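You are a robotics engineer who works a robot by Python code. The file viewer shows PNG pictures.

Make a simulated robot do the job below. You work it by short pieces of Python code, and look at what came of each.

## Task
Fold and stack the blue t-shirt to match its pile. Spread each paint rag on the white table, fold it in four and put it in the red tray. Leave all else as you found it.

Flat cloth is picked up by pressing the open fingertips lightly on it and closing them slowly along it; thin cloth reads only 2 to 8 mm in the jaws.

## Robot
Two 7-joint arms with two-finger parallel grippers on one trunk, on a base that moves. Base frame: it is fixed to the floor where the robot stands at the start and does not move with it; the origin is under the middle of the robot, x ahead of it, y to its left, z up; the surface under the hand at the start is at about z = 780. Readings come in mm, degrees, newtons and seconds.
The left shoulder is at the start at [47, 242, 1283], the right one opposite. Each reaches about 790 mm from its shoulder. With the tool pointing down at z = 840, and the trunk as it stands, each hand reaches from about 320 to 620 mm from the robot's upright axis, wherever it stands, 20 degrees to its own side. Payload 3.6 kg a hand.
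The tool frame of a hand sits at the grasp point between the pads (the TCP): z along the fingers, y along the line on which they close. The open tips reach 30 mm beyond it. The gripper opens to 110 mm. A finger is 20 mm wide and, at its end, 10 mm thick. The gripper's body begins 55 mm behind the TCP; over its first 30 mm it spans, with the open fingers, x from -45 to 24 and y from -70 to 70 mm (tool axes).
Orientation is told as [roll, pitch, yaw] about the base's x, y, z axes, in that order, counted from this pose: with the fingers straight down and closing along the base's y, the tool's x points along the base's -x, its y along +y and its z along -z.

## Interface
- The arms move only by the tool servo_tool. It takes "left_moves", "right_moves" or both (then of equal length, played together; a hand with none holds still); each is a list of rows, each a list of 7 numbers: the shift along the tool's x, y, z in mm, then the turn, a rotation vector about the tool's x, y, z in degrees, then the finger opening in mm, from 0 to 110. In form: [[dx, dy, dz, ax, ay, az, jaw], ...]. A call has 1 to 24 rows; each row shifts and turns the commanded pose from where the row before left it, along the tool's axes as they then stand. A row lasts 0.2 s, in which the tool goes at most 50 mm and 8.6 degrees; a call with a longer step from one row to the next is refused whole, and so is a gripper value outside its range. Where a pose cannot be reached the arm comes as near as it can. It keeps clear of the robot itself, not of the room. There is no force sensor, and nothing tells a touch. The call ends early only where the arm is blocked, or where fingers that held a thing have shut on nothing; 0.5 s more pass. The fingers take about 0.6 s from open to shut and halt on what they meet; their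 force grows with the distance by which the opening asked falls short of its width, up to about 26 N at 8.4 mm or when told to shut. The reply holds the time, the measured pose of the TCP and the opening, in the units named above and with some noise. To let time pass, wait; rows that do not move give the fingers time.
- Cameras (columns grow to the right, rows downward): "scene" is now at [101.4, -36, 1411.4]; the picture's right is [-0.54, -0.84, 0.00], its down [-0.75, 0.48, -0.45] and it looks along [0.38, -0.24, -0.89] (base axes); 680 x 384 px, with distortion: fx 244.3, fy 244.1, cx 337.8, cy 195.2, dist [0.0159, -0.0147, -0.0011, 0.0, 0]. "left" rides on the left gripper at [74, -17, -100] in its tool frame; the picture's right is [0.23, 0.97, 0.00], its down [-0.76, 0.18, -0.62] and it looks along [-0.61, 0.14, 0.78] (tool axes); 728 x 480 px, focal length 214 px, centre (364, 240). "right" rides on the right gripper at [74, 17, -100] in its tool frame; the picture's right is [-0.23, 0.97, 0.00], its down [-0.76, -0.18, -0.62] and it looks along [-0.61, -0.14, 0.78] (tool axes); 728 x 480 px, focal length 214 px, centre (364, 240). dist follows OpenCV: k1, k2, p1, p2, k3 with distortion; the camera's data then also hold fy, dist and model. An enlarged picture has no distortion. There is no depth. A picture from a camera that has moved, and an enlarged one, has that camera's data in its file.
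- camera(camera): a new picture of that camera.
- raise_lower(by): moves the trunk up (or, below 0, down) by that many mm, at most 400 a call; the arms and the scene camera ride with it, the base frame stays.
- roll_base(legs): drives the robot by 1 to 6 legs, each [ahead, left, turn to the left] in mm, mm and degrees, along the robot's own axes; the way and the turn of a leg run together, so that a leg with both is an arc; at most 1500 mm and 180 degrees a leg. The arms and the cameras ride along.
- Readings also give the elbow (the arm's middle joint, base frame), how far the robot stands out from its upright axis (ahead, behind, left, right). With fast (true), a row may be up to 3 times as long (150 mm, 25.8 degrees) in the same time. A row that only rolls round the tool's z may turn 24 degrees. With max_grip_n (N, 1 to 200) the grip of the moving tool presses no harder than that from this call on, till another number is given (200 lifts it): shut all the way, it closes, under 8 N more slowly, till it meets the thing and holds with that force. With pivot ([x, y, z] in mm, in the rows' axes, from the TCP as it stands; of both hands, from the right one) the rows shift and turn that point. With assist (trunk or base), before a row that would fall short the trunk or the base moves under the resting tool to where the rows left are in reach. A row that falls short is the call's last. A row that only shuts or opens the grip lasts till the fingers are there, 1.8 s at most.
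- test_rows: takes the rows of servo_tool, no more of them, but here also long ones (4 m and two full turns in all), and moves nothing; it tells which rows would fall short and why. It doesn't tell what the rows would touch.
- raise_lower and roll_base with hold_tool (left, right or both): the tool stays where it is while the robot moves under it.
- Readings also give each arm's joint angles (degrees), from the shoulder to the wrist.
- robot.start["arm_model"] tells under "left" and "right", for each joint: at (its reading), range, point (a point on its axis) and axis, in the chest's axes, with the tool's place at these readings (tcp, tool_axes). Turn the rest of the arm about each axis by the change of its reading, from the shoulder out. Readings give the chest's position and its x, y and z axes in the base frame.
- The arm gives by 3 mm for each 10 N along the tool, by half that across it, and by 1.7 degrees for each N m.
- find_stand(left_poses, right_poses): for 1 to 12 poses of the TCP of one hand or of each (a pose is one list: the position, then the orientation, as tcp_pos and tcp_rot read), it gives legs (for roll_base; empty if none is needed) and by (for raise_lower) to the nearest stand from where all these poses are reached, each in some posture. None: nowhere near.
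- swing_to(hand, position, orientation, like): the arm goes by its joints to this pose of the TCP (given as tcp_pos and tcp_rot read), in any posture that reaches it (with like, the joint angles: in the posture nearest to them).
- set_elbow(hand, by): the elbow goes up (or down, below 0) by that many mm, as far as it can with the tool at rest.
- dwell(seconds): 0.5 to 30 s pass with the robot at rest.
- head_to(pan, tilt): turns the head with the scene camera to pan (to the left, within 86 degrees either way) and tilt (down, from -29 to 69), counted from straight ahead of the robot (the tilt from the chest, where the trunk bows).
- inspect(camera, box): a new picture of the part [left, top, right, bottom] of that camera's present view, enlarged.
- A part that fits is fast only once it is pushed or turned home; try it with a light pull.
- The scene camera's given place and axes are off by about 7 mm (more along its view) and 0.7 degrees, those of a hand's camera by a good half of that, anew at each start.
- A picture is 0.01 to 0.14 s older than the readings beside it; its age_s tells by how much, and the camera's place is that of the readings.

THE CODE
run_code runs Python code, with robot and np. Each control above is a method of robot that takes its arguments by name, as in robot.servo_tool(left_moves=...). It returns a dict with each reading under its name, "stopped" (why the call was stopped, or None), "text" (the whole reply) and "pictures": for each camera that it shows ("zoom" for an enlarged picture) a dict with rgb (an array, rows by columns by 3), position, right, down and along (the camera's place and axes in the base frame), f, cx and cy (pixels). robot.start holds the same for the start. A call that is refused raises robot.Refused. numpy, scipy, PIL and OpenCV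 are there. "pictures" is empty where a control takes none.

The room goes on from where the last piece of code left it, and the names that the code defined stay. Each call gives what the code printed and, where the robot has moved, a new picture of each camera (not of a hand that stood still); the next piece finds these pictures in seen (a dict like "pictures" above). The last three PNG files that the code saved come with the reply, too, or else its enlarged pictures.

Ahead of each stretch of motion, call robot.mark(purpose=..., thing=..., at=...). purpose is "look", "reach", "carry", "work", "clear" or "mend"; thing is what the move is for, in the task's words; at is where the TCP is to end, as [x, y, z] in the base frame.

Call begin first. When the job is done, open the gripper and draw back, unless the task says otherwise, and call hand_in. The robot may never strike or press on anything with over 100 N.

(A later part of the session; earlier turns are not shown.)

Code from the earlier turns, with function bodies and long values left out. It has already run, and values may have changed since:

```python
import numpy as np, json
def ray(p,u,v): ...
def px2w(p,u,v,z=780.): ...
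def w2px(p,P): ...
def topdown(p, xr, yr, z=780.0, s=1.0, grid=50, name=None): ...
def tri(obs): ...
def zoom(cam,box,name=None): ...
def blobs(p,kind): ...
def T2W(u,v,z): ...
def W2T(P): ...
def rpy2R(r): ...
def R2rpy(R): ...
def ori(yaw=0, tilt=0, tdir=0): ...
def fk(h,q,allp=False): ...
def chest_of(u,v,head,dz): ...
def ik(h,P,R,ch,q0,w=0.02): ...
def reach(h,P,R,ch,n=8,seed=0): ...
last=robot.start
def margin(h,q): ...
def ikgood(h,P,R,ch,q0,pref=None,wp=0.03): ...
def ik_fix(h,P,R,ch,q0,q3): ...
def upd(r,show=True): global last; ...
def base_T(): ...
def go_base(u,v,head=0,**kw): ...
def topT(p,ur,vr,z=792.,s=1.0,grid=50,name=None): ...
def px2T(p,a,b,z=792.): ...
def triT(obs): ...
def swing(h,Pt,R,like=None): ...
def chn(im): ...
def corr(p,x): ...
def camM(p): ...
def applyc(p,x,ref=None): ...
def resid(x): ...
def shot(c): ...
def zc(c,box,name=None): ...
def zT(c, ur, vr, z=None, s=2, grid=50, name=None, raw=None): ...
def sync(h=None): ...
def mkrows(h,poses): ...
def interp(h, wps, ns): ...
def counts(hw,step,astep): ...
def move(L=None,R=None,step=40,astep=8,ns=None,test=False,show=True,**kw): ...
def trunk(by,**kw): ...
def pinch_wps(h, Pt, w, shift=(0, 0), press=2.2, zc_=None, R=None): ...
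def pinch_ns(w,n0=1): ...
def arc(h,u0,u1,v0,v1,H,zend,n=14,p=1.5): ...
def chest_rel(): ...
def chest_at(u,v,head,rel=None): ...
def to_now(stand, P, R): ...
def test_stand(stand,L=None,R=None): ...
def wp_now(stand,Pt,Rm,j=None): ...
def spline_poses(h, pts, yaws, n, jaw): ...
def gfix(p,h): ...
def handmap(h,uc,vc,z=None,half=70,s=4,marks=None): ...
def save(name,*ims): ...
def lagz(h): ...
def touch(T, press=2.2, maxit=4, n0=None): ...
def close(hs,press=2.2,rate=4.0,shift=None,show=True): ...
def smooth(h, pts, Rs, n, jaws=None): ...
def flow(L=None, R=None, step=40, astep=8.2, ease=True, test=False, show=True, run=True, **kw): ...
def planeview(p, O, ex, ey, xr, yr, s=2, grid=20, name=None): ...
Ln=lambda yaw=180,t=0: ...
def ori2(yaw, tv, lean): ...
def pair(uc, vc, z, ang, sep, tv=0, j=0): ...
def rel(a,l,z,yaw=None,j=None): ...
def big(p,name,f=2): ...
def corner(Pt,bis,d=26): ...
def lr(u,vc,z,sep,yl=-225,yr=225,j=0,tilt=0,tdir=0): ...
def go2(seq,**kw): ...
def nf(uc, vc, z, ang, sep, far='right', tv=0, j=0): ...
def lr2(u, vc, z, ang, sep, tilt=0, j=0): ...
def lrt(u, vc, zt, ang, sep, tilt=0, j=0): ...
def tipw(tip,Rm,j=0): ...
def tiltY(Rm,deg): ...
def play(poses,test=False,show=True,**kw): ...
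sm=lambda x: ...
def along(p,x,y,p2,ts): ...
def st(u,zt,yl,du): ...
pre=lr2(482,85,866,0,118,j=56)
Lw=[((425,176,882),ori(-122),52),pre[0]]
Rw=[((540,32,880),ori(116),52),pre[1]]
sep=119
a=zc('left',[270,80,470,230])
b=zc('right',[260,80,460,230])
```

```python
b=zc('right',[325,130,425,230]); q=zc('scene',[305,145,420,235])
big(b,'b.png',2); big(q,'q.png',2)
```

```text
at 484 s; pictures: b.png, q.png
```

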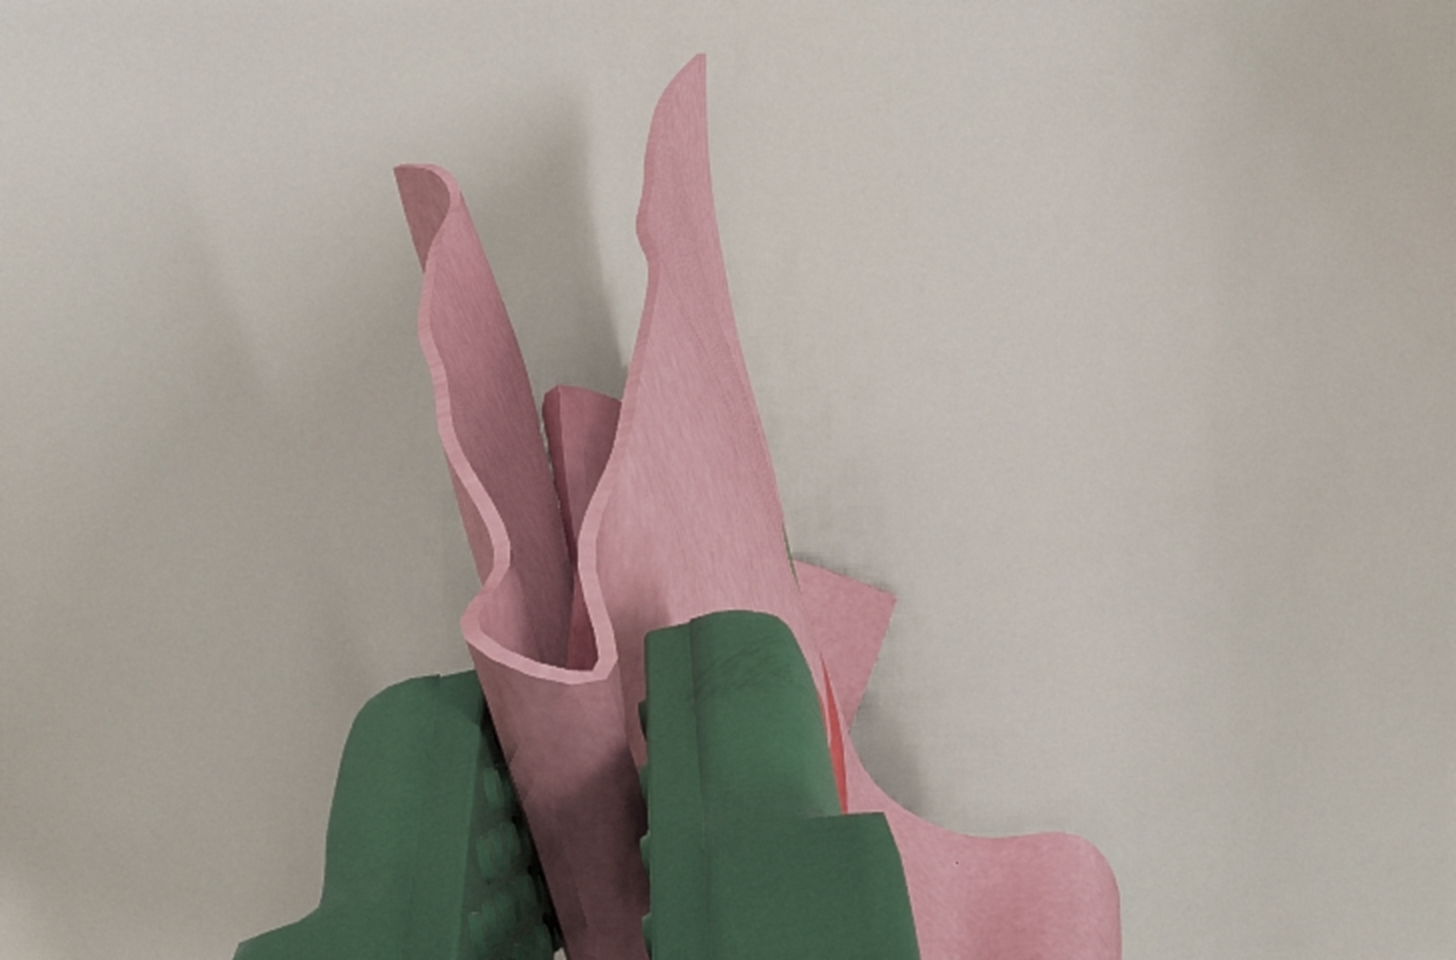

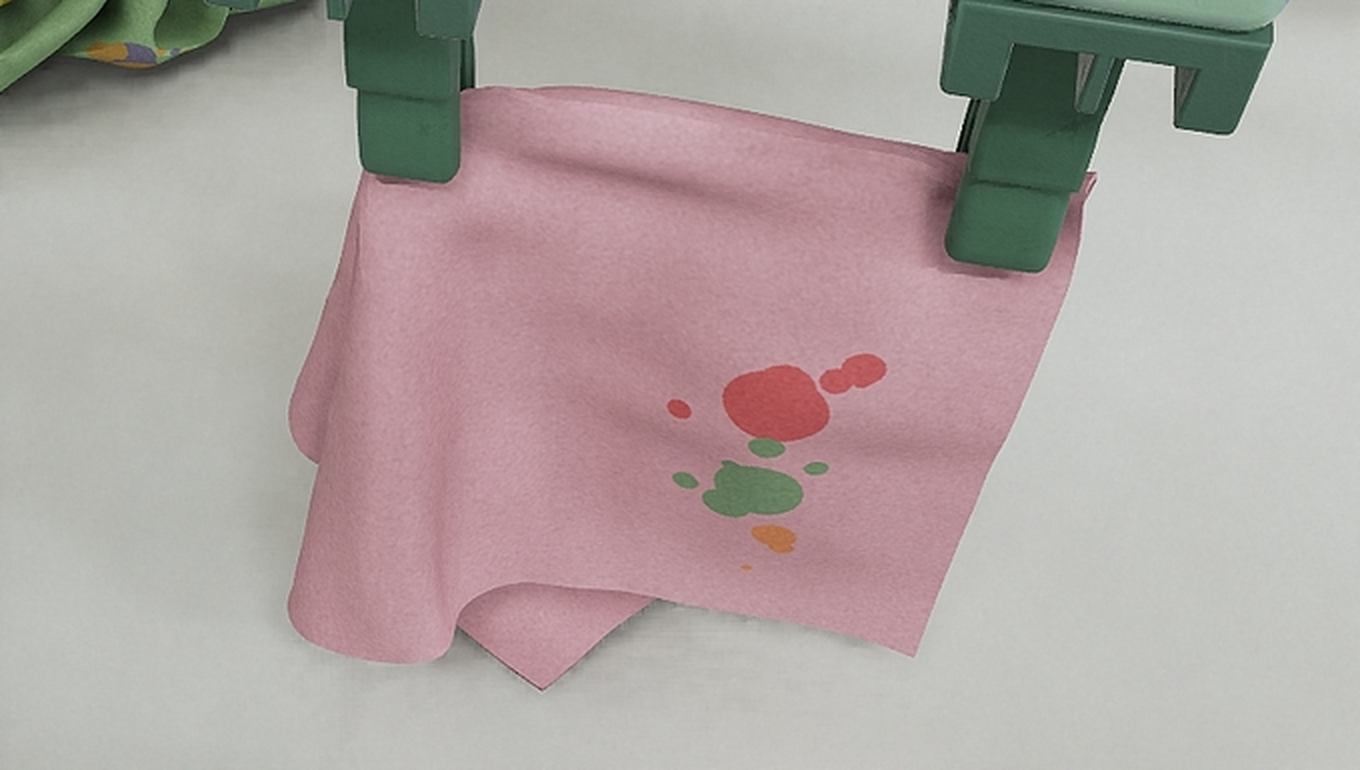

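```python
robot.mark(purpose='mend',thing='pink paint rag',at=[float(x) for x in T2W(481,72,985)])
Lw=[tipw((481,135,1020),ori(-90)),tipw((481,122,1070),ori(-90,5,90)),tipw((481,115,1088),ori(-90,10,90))]
Rw=[tipw((481,30,965),ori(90,25,90)),tipw((481,62,975),ori(90,58,90)),tipw((481,102,982),ori(90,85,90))]
r=flow(L=Lw,R=Rw,test=True,step=24)
robot.dwell(seconds=1.0)
b=zc('right',[270,40,470,240]); q=zc('scene',[270,110,420,250])
big(b,'b.png',2); big(q,'q.png',2)
```

```text
every row is in reach
t=487.5 stop=None
 left T[ 480.9  109.3 1116.7] rot[0.1, 10.0, -106.4] w=4.0 q=[117, 2, -86, 79, -128, 136, 106]
 right T[480.8  71.2 984.1] rot[0.8, -85.0, 72.7] w=9.7 q=[54, 51, -64, 114, -49, 26, 95]
 lag {'left': [-0.1, -0.5, -0.8], 'right': [-0.2, -0.9, -0.5]}
at 489 s; pictures: scene, right, left, b.png, q.png
```

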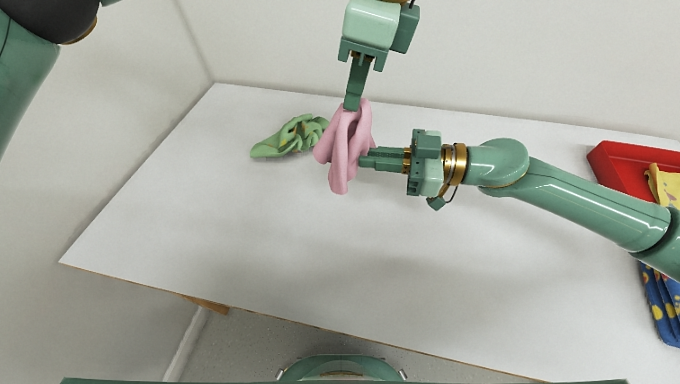

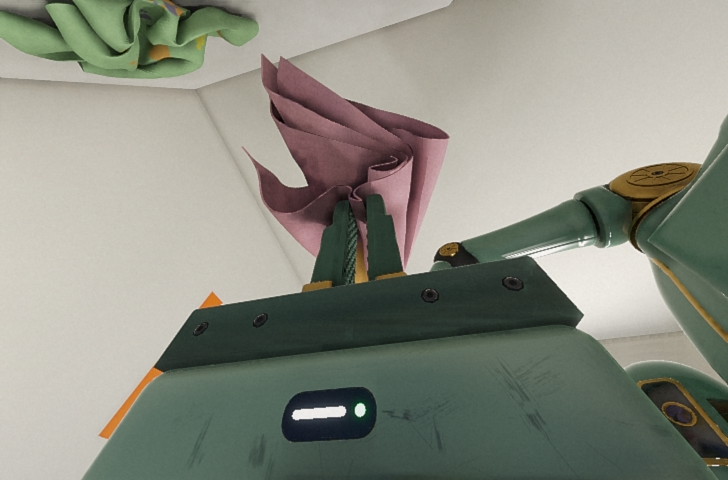

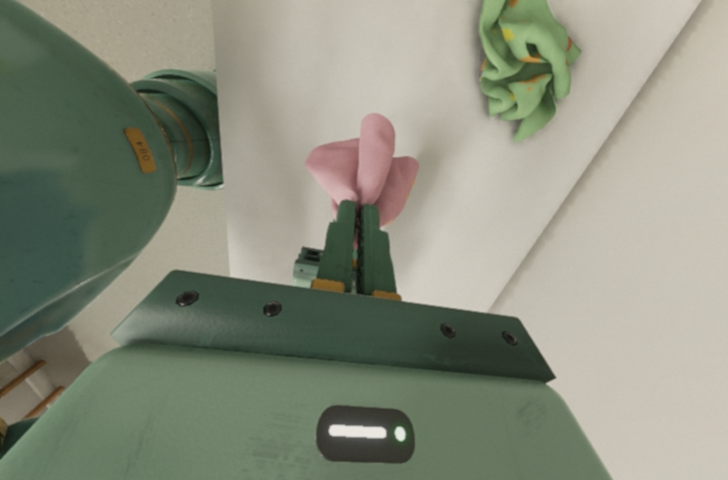

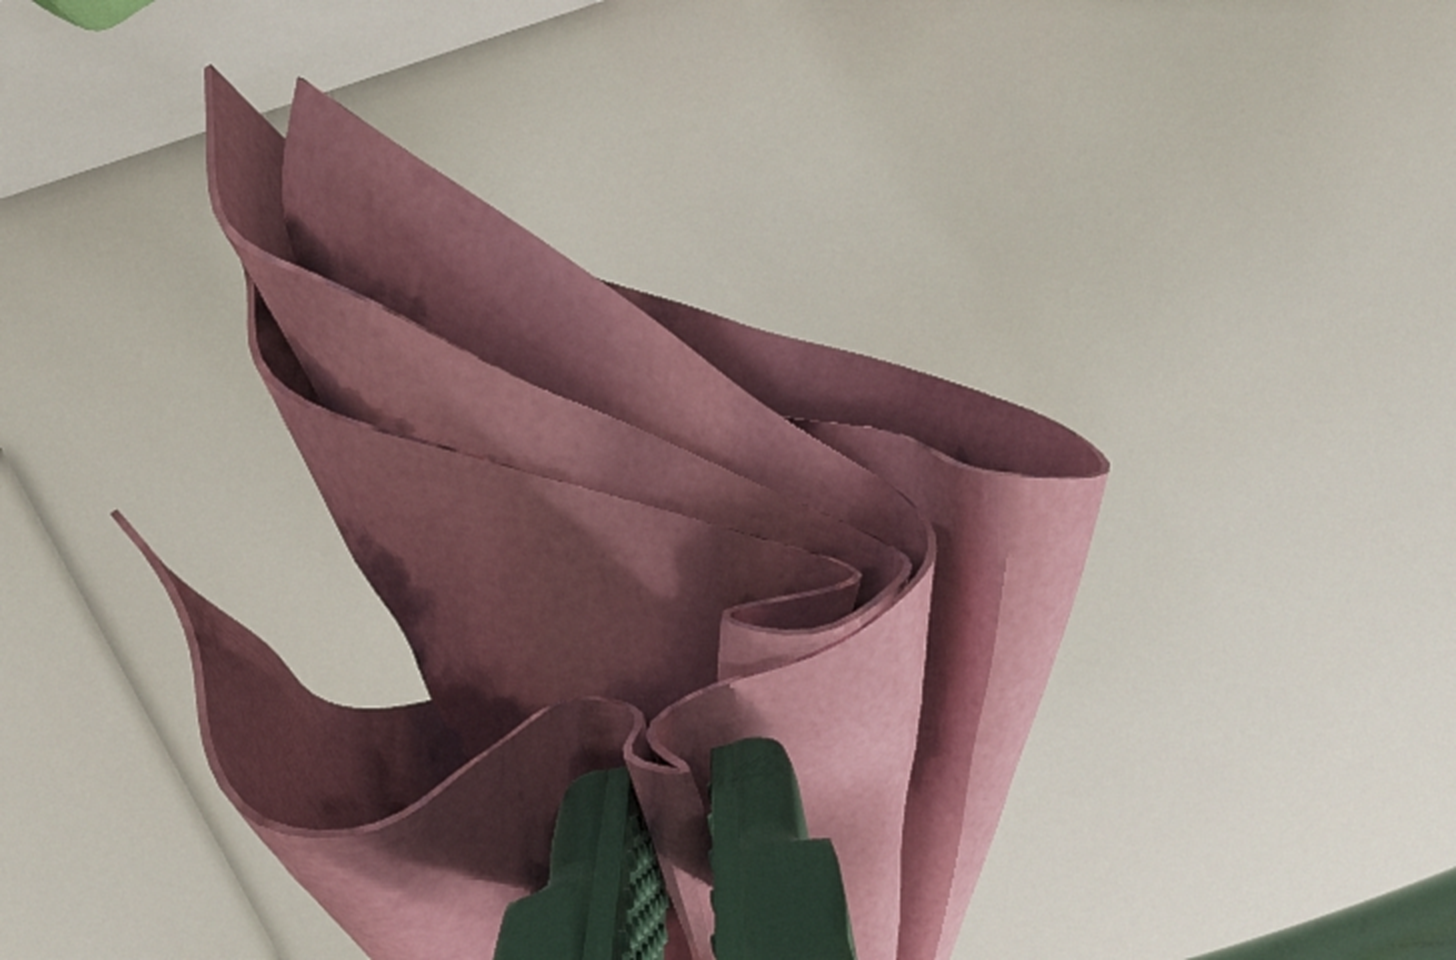

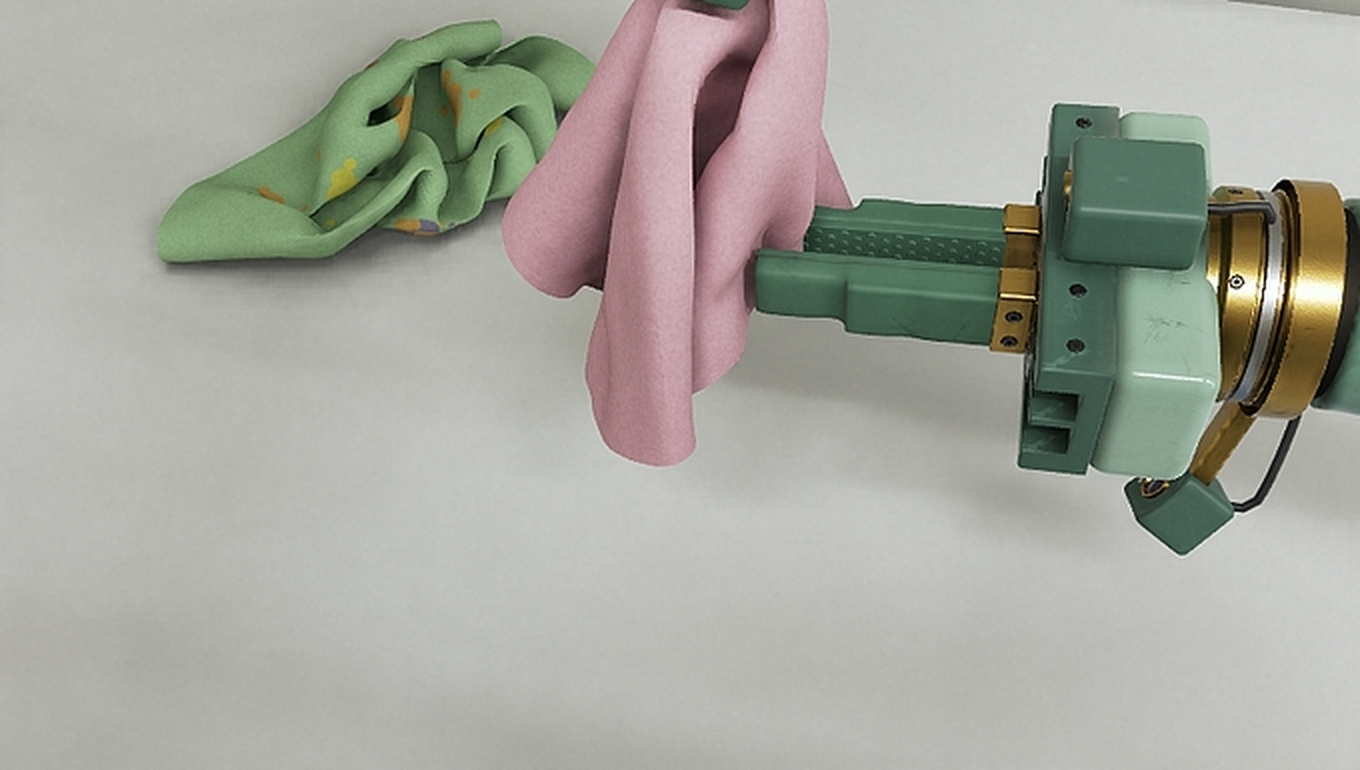

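```python
robot.mark(purpose='mend',thing='pink paint rag',at=[float(x) for x in T2W(478,-60,1195)])
Lw=[tipw((481,150,1100),ori(-90,10,-90)),tipw((481,135,1085),ori(-90,35,-90))]
Rw=[tipw((481,70,1040),ori(90,55,90)),tipw((481,30,1110),ori(95,15,90))]
r=flow(L=Lw,R=Rw,test=True,step=28,show=False)
r=move(L=[(None,None,30)],ns=[1],show=False)
RLh=ori(-90,85,-90)
Lw=[tipw((483,175,1060),ori(-90,58,-90),30),((485,175,1020),RLh,30)]
Rw=[tipw((479,-25,1155),ori(170,3)),tipw((478,-60,1165),ori(262,5))]
r=flow(L=Lw,R=Rw,test=True,step=28)
robot.dwell(seconds=1.5)
q=zc('scene',[360,40,560,260]); b=zc('right',[280,90,450,240]); a=zc('left',[250,20,480,260])
big(q,'q.png',2); big(b,'b.png',2); big(a,'a.png',2)
```

```text
every row is in reach
every row is in reach
t=497.6 stop=None
 left T[ 485.7  174.5 1019.5] rot[1.4, -84.7, -108.0] w=30.0 q=[46, 22, -28, 92, -93, 91, 90]
 right T[ 474.5  -60.5 1195. ] rot[5.0, 0.6, -114.3] w=3.0 q=[150, 40, -110, 108, -92, 112, -46]
 lag {'left': [0.7, -0.5, -0.5], 'right': [-0.9, -0.5, 0.1]}
at 499 s; pictures: scene, right, left, q.png, b.png, a.png
```

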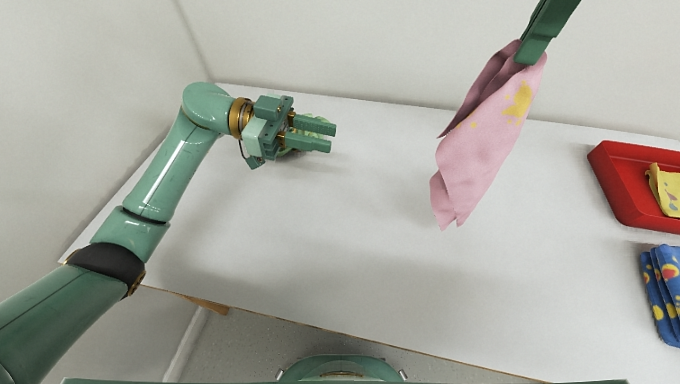

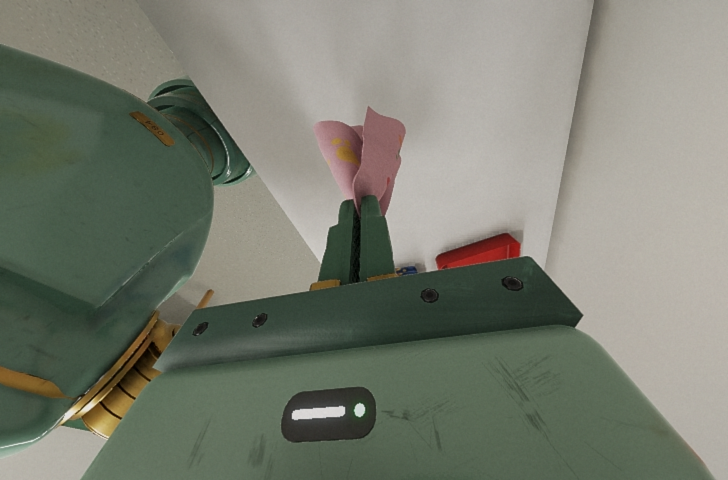

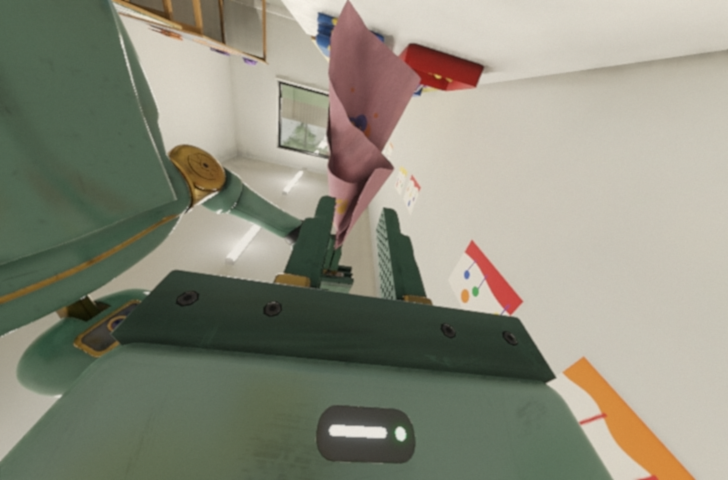

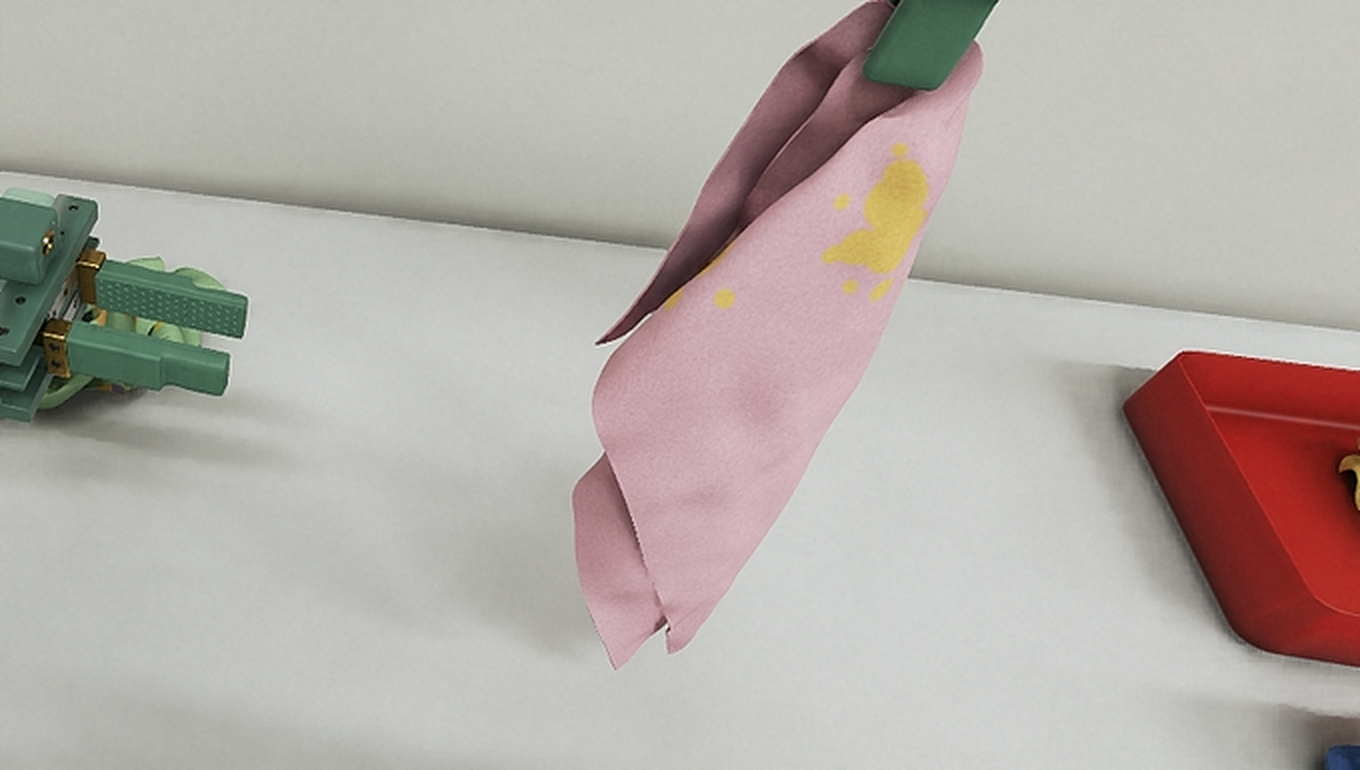

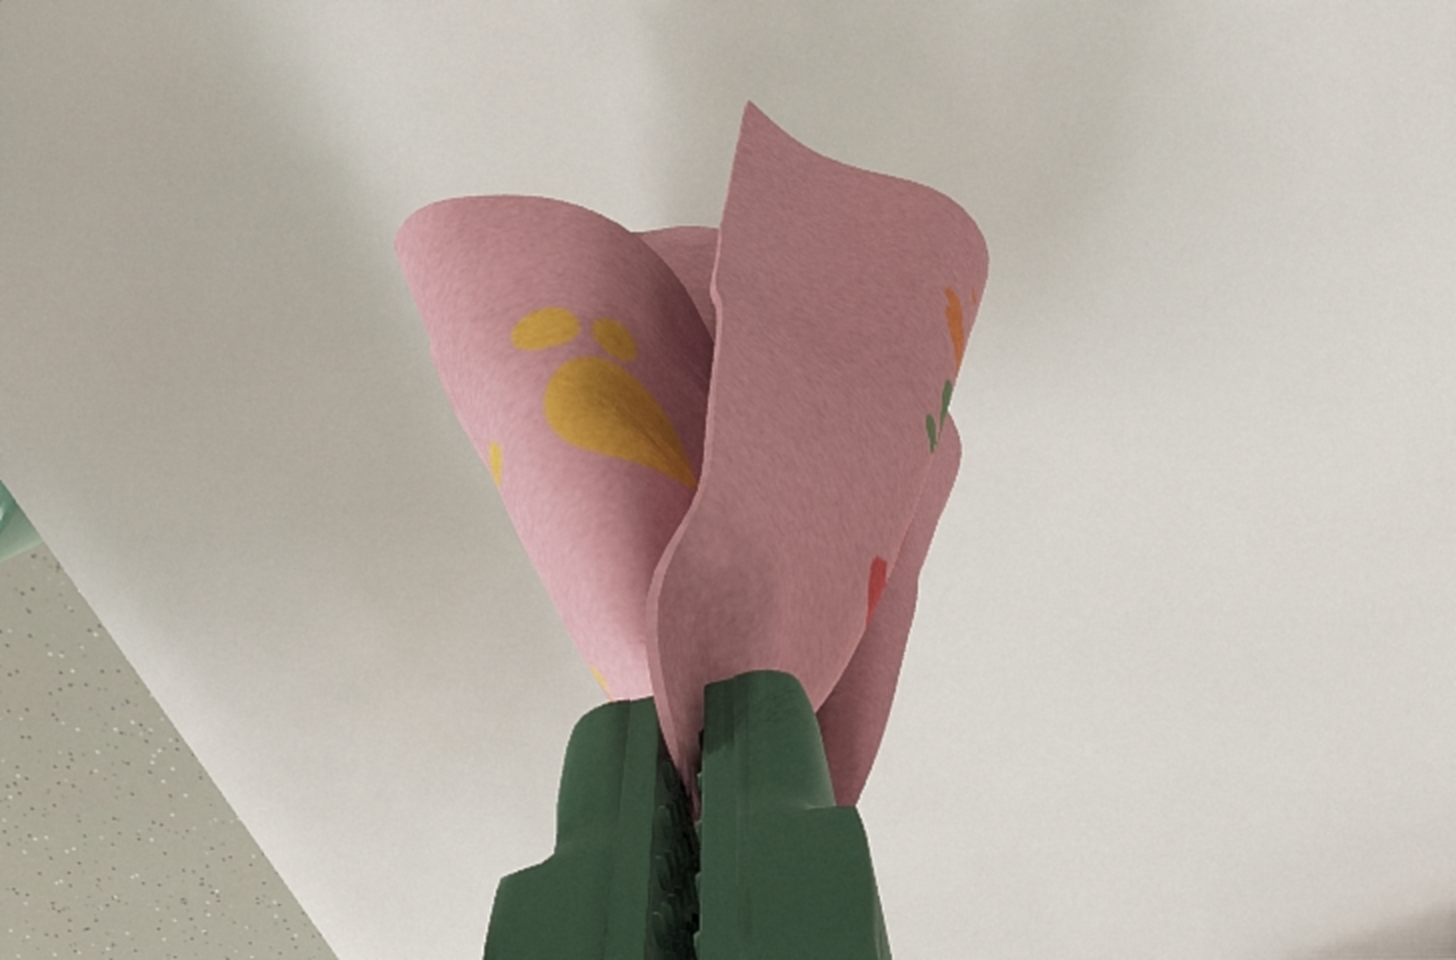

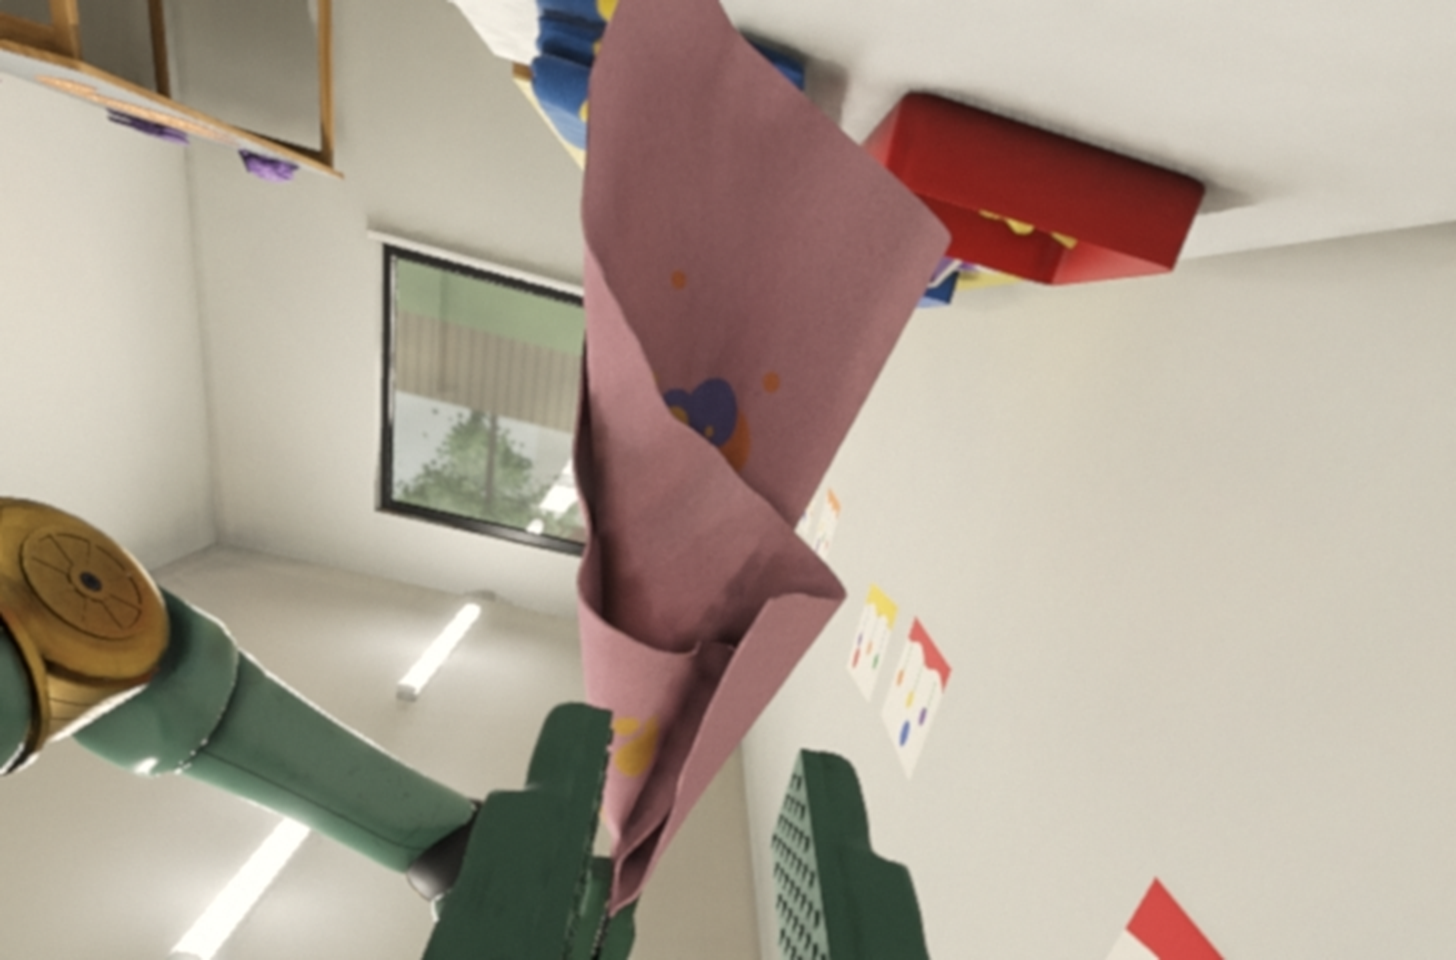

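```python
print('NR',triT([(q,298,172),(b,375,50),(a,383,300)]))
print('fold',triT([(b,493,125),(a,422,298)]))
print('mid',triT([(b,420,83),(a,400,298)]))
print('edge',triT([(q,320,150),(a,365,328)]))
print('FR',triT([(q,330,150),(a,349,324)]), 'FRfold',triT([(q,297,200),(b,199,122),(a,290,295)]))
print('low',triT([(q,308,333),(shot('left'),349,1)]))
print(W2T(last['left_elbow']))
```

```text
NR (array([ 510.8,  -21.3, 1025.5]), array([1.8, 1.9, 0.3]))
fold (array([ 543.6,  -57.6, 1026.1]), array([0.4, 0.4]))
mid (array([ 523.2,  -34.8, 1024.6]), array([0.5, 0.5]))
edge (array([ 505.7,  -33. , 1053. ]), array([2.6, 2.6]))
FR (array([ 496.2,  -39.2, 1057.2]), array([6., 6.])) FRfold (array([ 450.4,  -15.5, 1039.5]), array([6.3, 2.5, 5.4]))
low (array([441.2, -84.2, 858.6]), array([0.2, 0.2]))
[220.77294036 430.32374883 940.1       ]
at 499 s; pictures: none, as the robot has not moved
```

```python
hd=-58; dv=np.array([np.cos(np.radians(hd)),np.sin(np.radians(hd)),0]); RLh=ori(hd,85,hd)
Cc=np.array([512.5,-22,1034.])
robot.mark(purpose='mend',thing='pink paint rag',at=[float(x) for x in T2W(*(Cc-8*dv))])
r=flow(L=[tipw(Cc-80*dv+[8,0,-3],ori(-68,85,-68),28),tipw(Cc-18*dv,RLh,26)],test=True,step=30)
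print(W2T(last['left_elbow']))
q=zc('scene',[380,80,490,170]); a=zc('left',[290,110,450,260]); b=zc('right',[310,60,430,170]); save('h.png',q['rgb'],a['rgb']); big(b,'b.png',1)
```

```text
every row is in reach
t=501.3 stop=None
 left T[ 486.9   18.2 1036.1] rot[3.3, -85.2, -77.8] w=27.0 q=[32, 1, -37, 115, -147, 59, 142]
 right T[ 475.   -60.4 1195.4] rot[4.9, 0.6, -114.4] w=3.0 q=[150, 40, -110, 107, -92, 112, -46]
 lag {'left': [-0.3, -0.4, -0.5]}
[188.86748665 306.35713226 881.9       ]
at 501 s; pictures: scene, left, h.png, b.png
```

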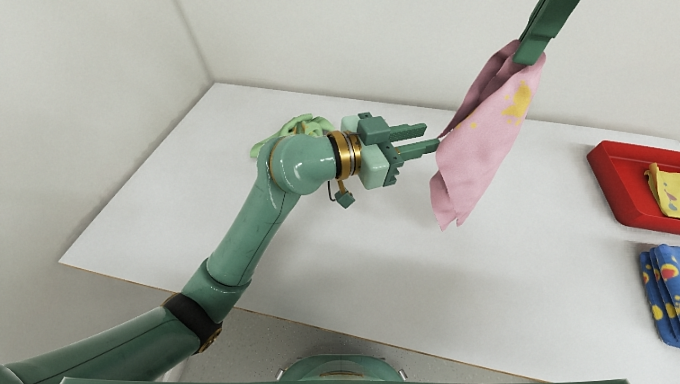

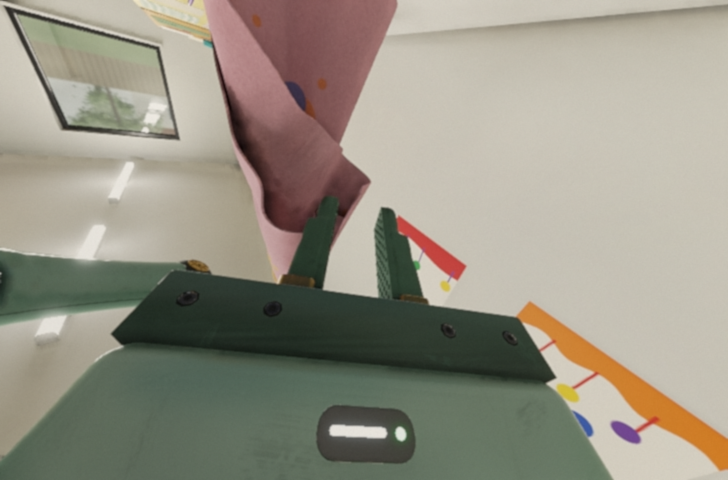

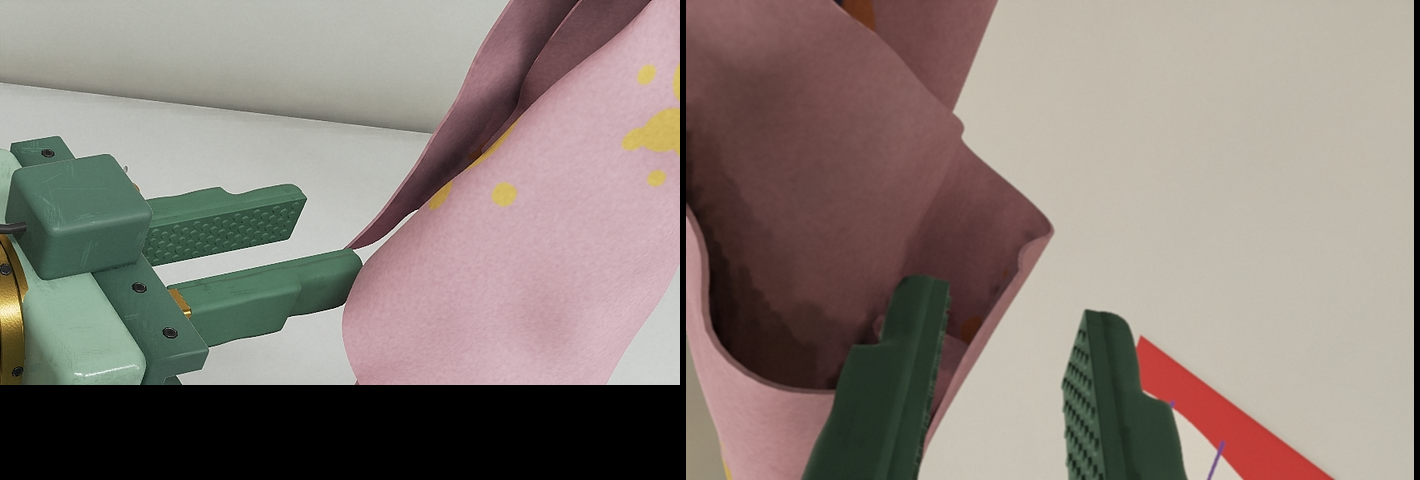

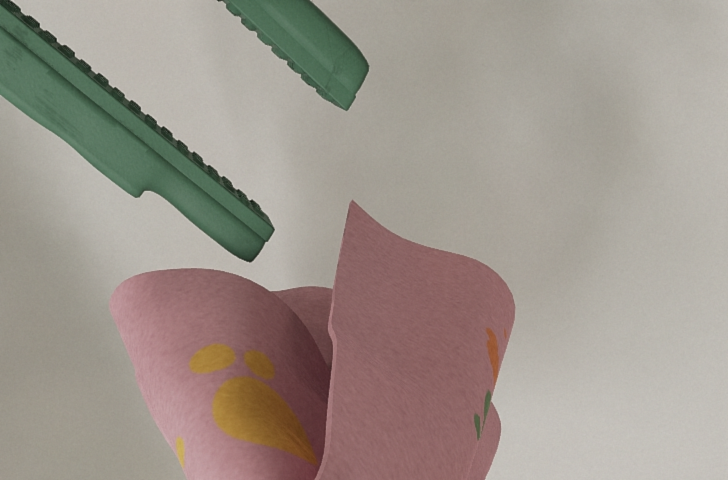

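```python
r=move(L=[tipw(Cc+12*dv,RLh,26),tipw(Cc+24*dv+[0.5,0.5,0],RLh,18),tipw(Cc+24.5*dv+[0.5,0.5,0],RLh,0),tipw(Cc+24.5*dv+[0.5,0.5,0.3],RLh,0)],ns=[3,2,3,2])
print(W2T(last['left_elbow']))
q=zc('scene',[380,80,490,170]); a=zc('left',[290,110,450,260]); b=zc('right',[310,60,430,170]); save('h.png',q['rgb'],a['rgb']); big(b,'b.png',1)
```

```text
t=513.6 stop=None
 left T[ 511.2  -17.5 1036.1] rot[0.5, -85.0, -75.1] w=2.1 q=[35, -5, -38, 107, -149, 57, 141]
 right T[ 475.3  -60.3 1195.2] rot[4.9, 0.6, -114.4] w=3.0 q=[150, 40, -110, 107, -92, 112, -46]
 lag {'left': [1.1, -0.6, -0.8]}
[209.19167839 275.76992529 892.9       ]
at 514 s; pictures: scene, left, h.png, b.png
```

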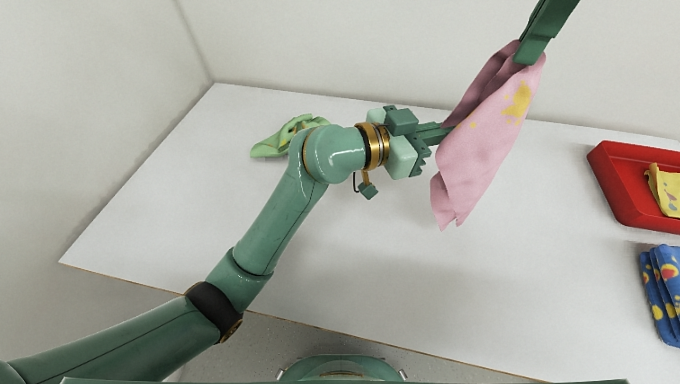

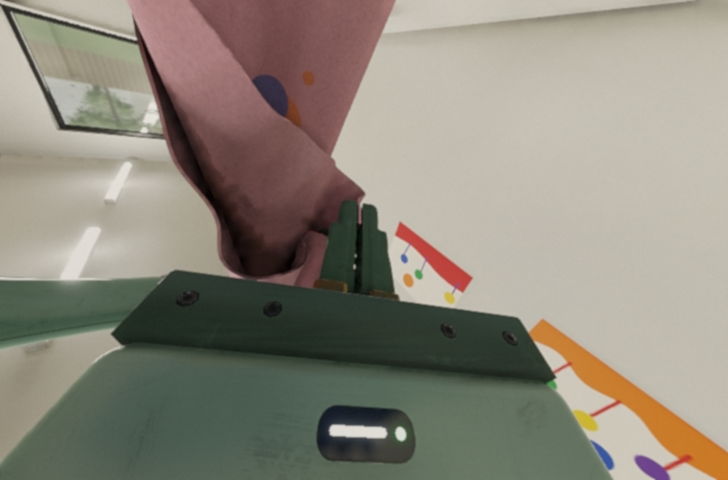

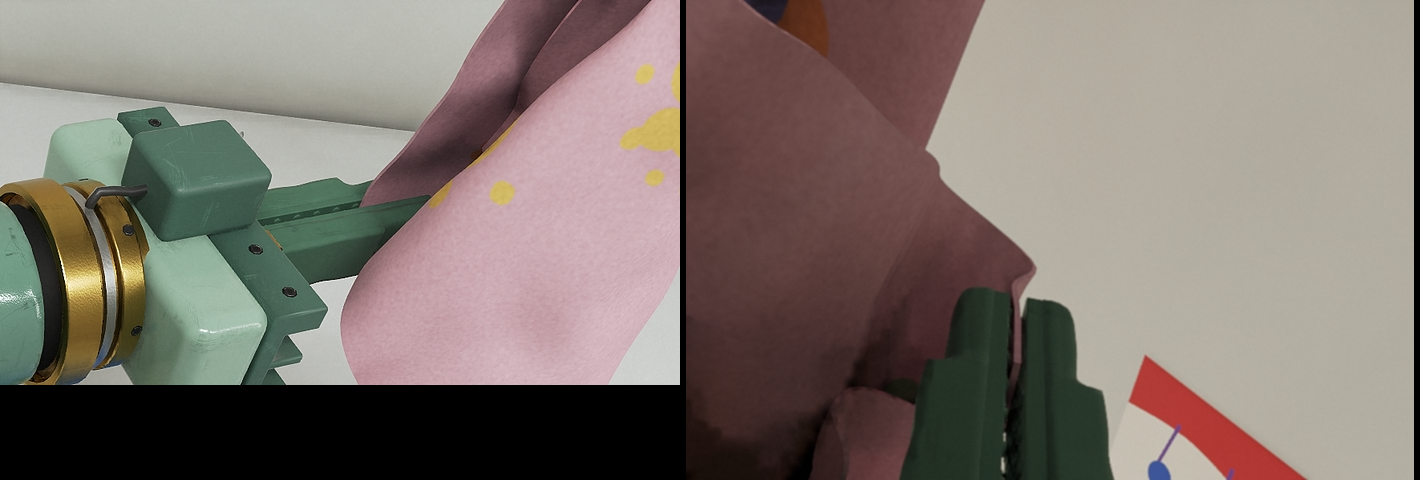

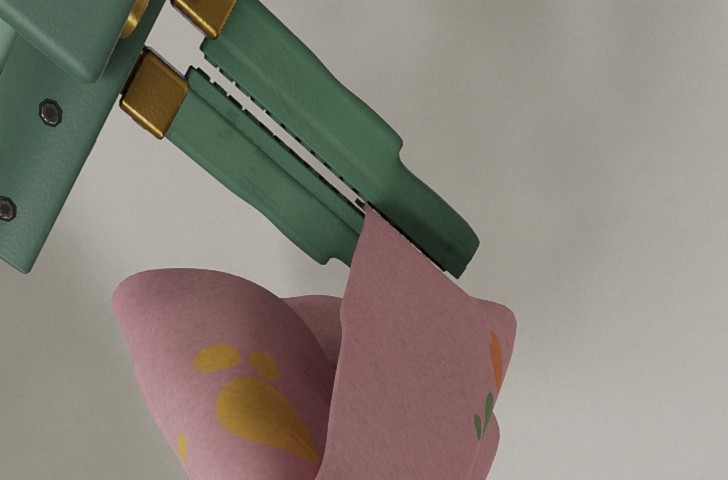

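```python
L1=[tipw((515,15,1105),ori(-66,65,-66)),tipw((495,60,1195),ori(-80,45,-80))]
R1=[tipw((478,-62,1180),ori(258,5)),tipw((478,-62,1200),ori(245,6))]
L2=[tipw((485,105,1215),ori(-86,28,-80)),tipw((478,140,1222),ori(-90,12,-60)),tipw((470,150,1222),ori(-90,8,0))]
RRh=ori(90,85,90)
R2=[((480,-170,1200),ori(185,3),30),((485,-175,1090),ori(118,40,90),30),((480,-90,1000),RRh,30)]
flow(L=L1+L2,R=R1+R2,test=True,run=False)
```

```text
every row is in reach
at 514 s; pictures: scene
```

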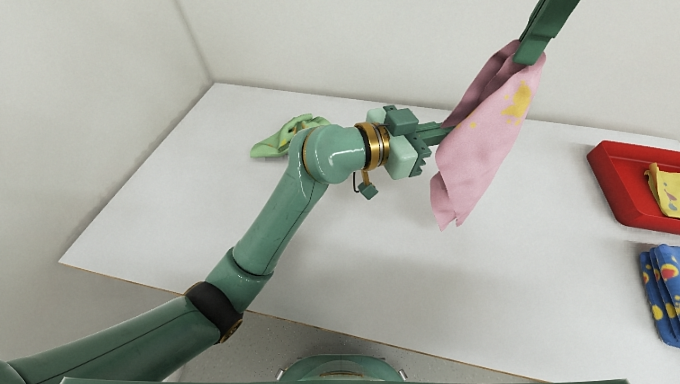

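```python
robot.mark(purpose='mend',thing='pink paint rag',at=[float(x) for x in T2W(466,150,1252)])
r=flow(L=L1,R=R1,step=30,show=False)
r=move(R=[(None,None,30)],ns=[1],show=False)
r=flow(L=L2,R=R2,step=36,test=True)
print(W2T(last['left_elbow']))
robot.dwell(seconds=1.5)
q=zc('scene',[240,40,460,240]); b=zc('right',[250,0,500,230]); a=zc('left',[250,60,480,240])
big(q,'q.png',2); big(b,'b.png',2); big(a,'a.png',2)
```

```text
every row is in reach
t=523.2 stop=None
 left T[ 465.7  149.  1251.4] rot[8.3, 0.1, -106.4] w=2.1 q=[128, 11, -75, 80, -127, 141, 99]
 right T[ 479.5  -90.7 1000. ] rot[-1.5, -85.1, 75.1] w=30.0 q=[97, 78, -116, 114, -4, 50, 44]
 lag {'left': [-0.2, -1.0, -0.3], 'right': [-0.5, -0.7, 0.0]}
[ 307.84186387  375.80767268 1315.9       ]
at 526 s; pictures: scene, right, left, q.png, b.png, a.png
```

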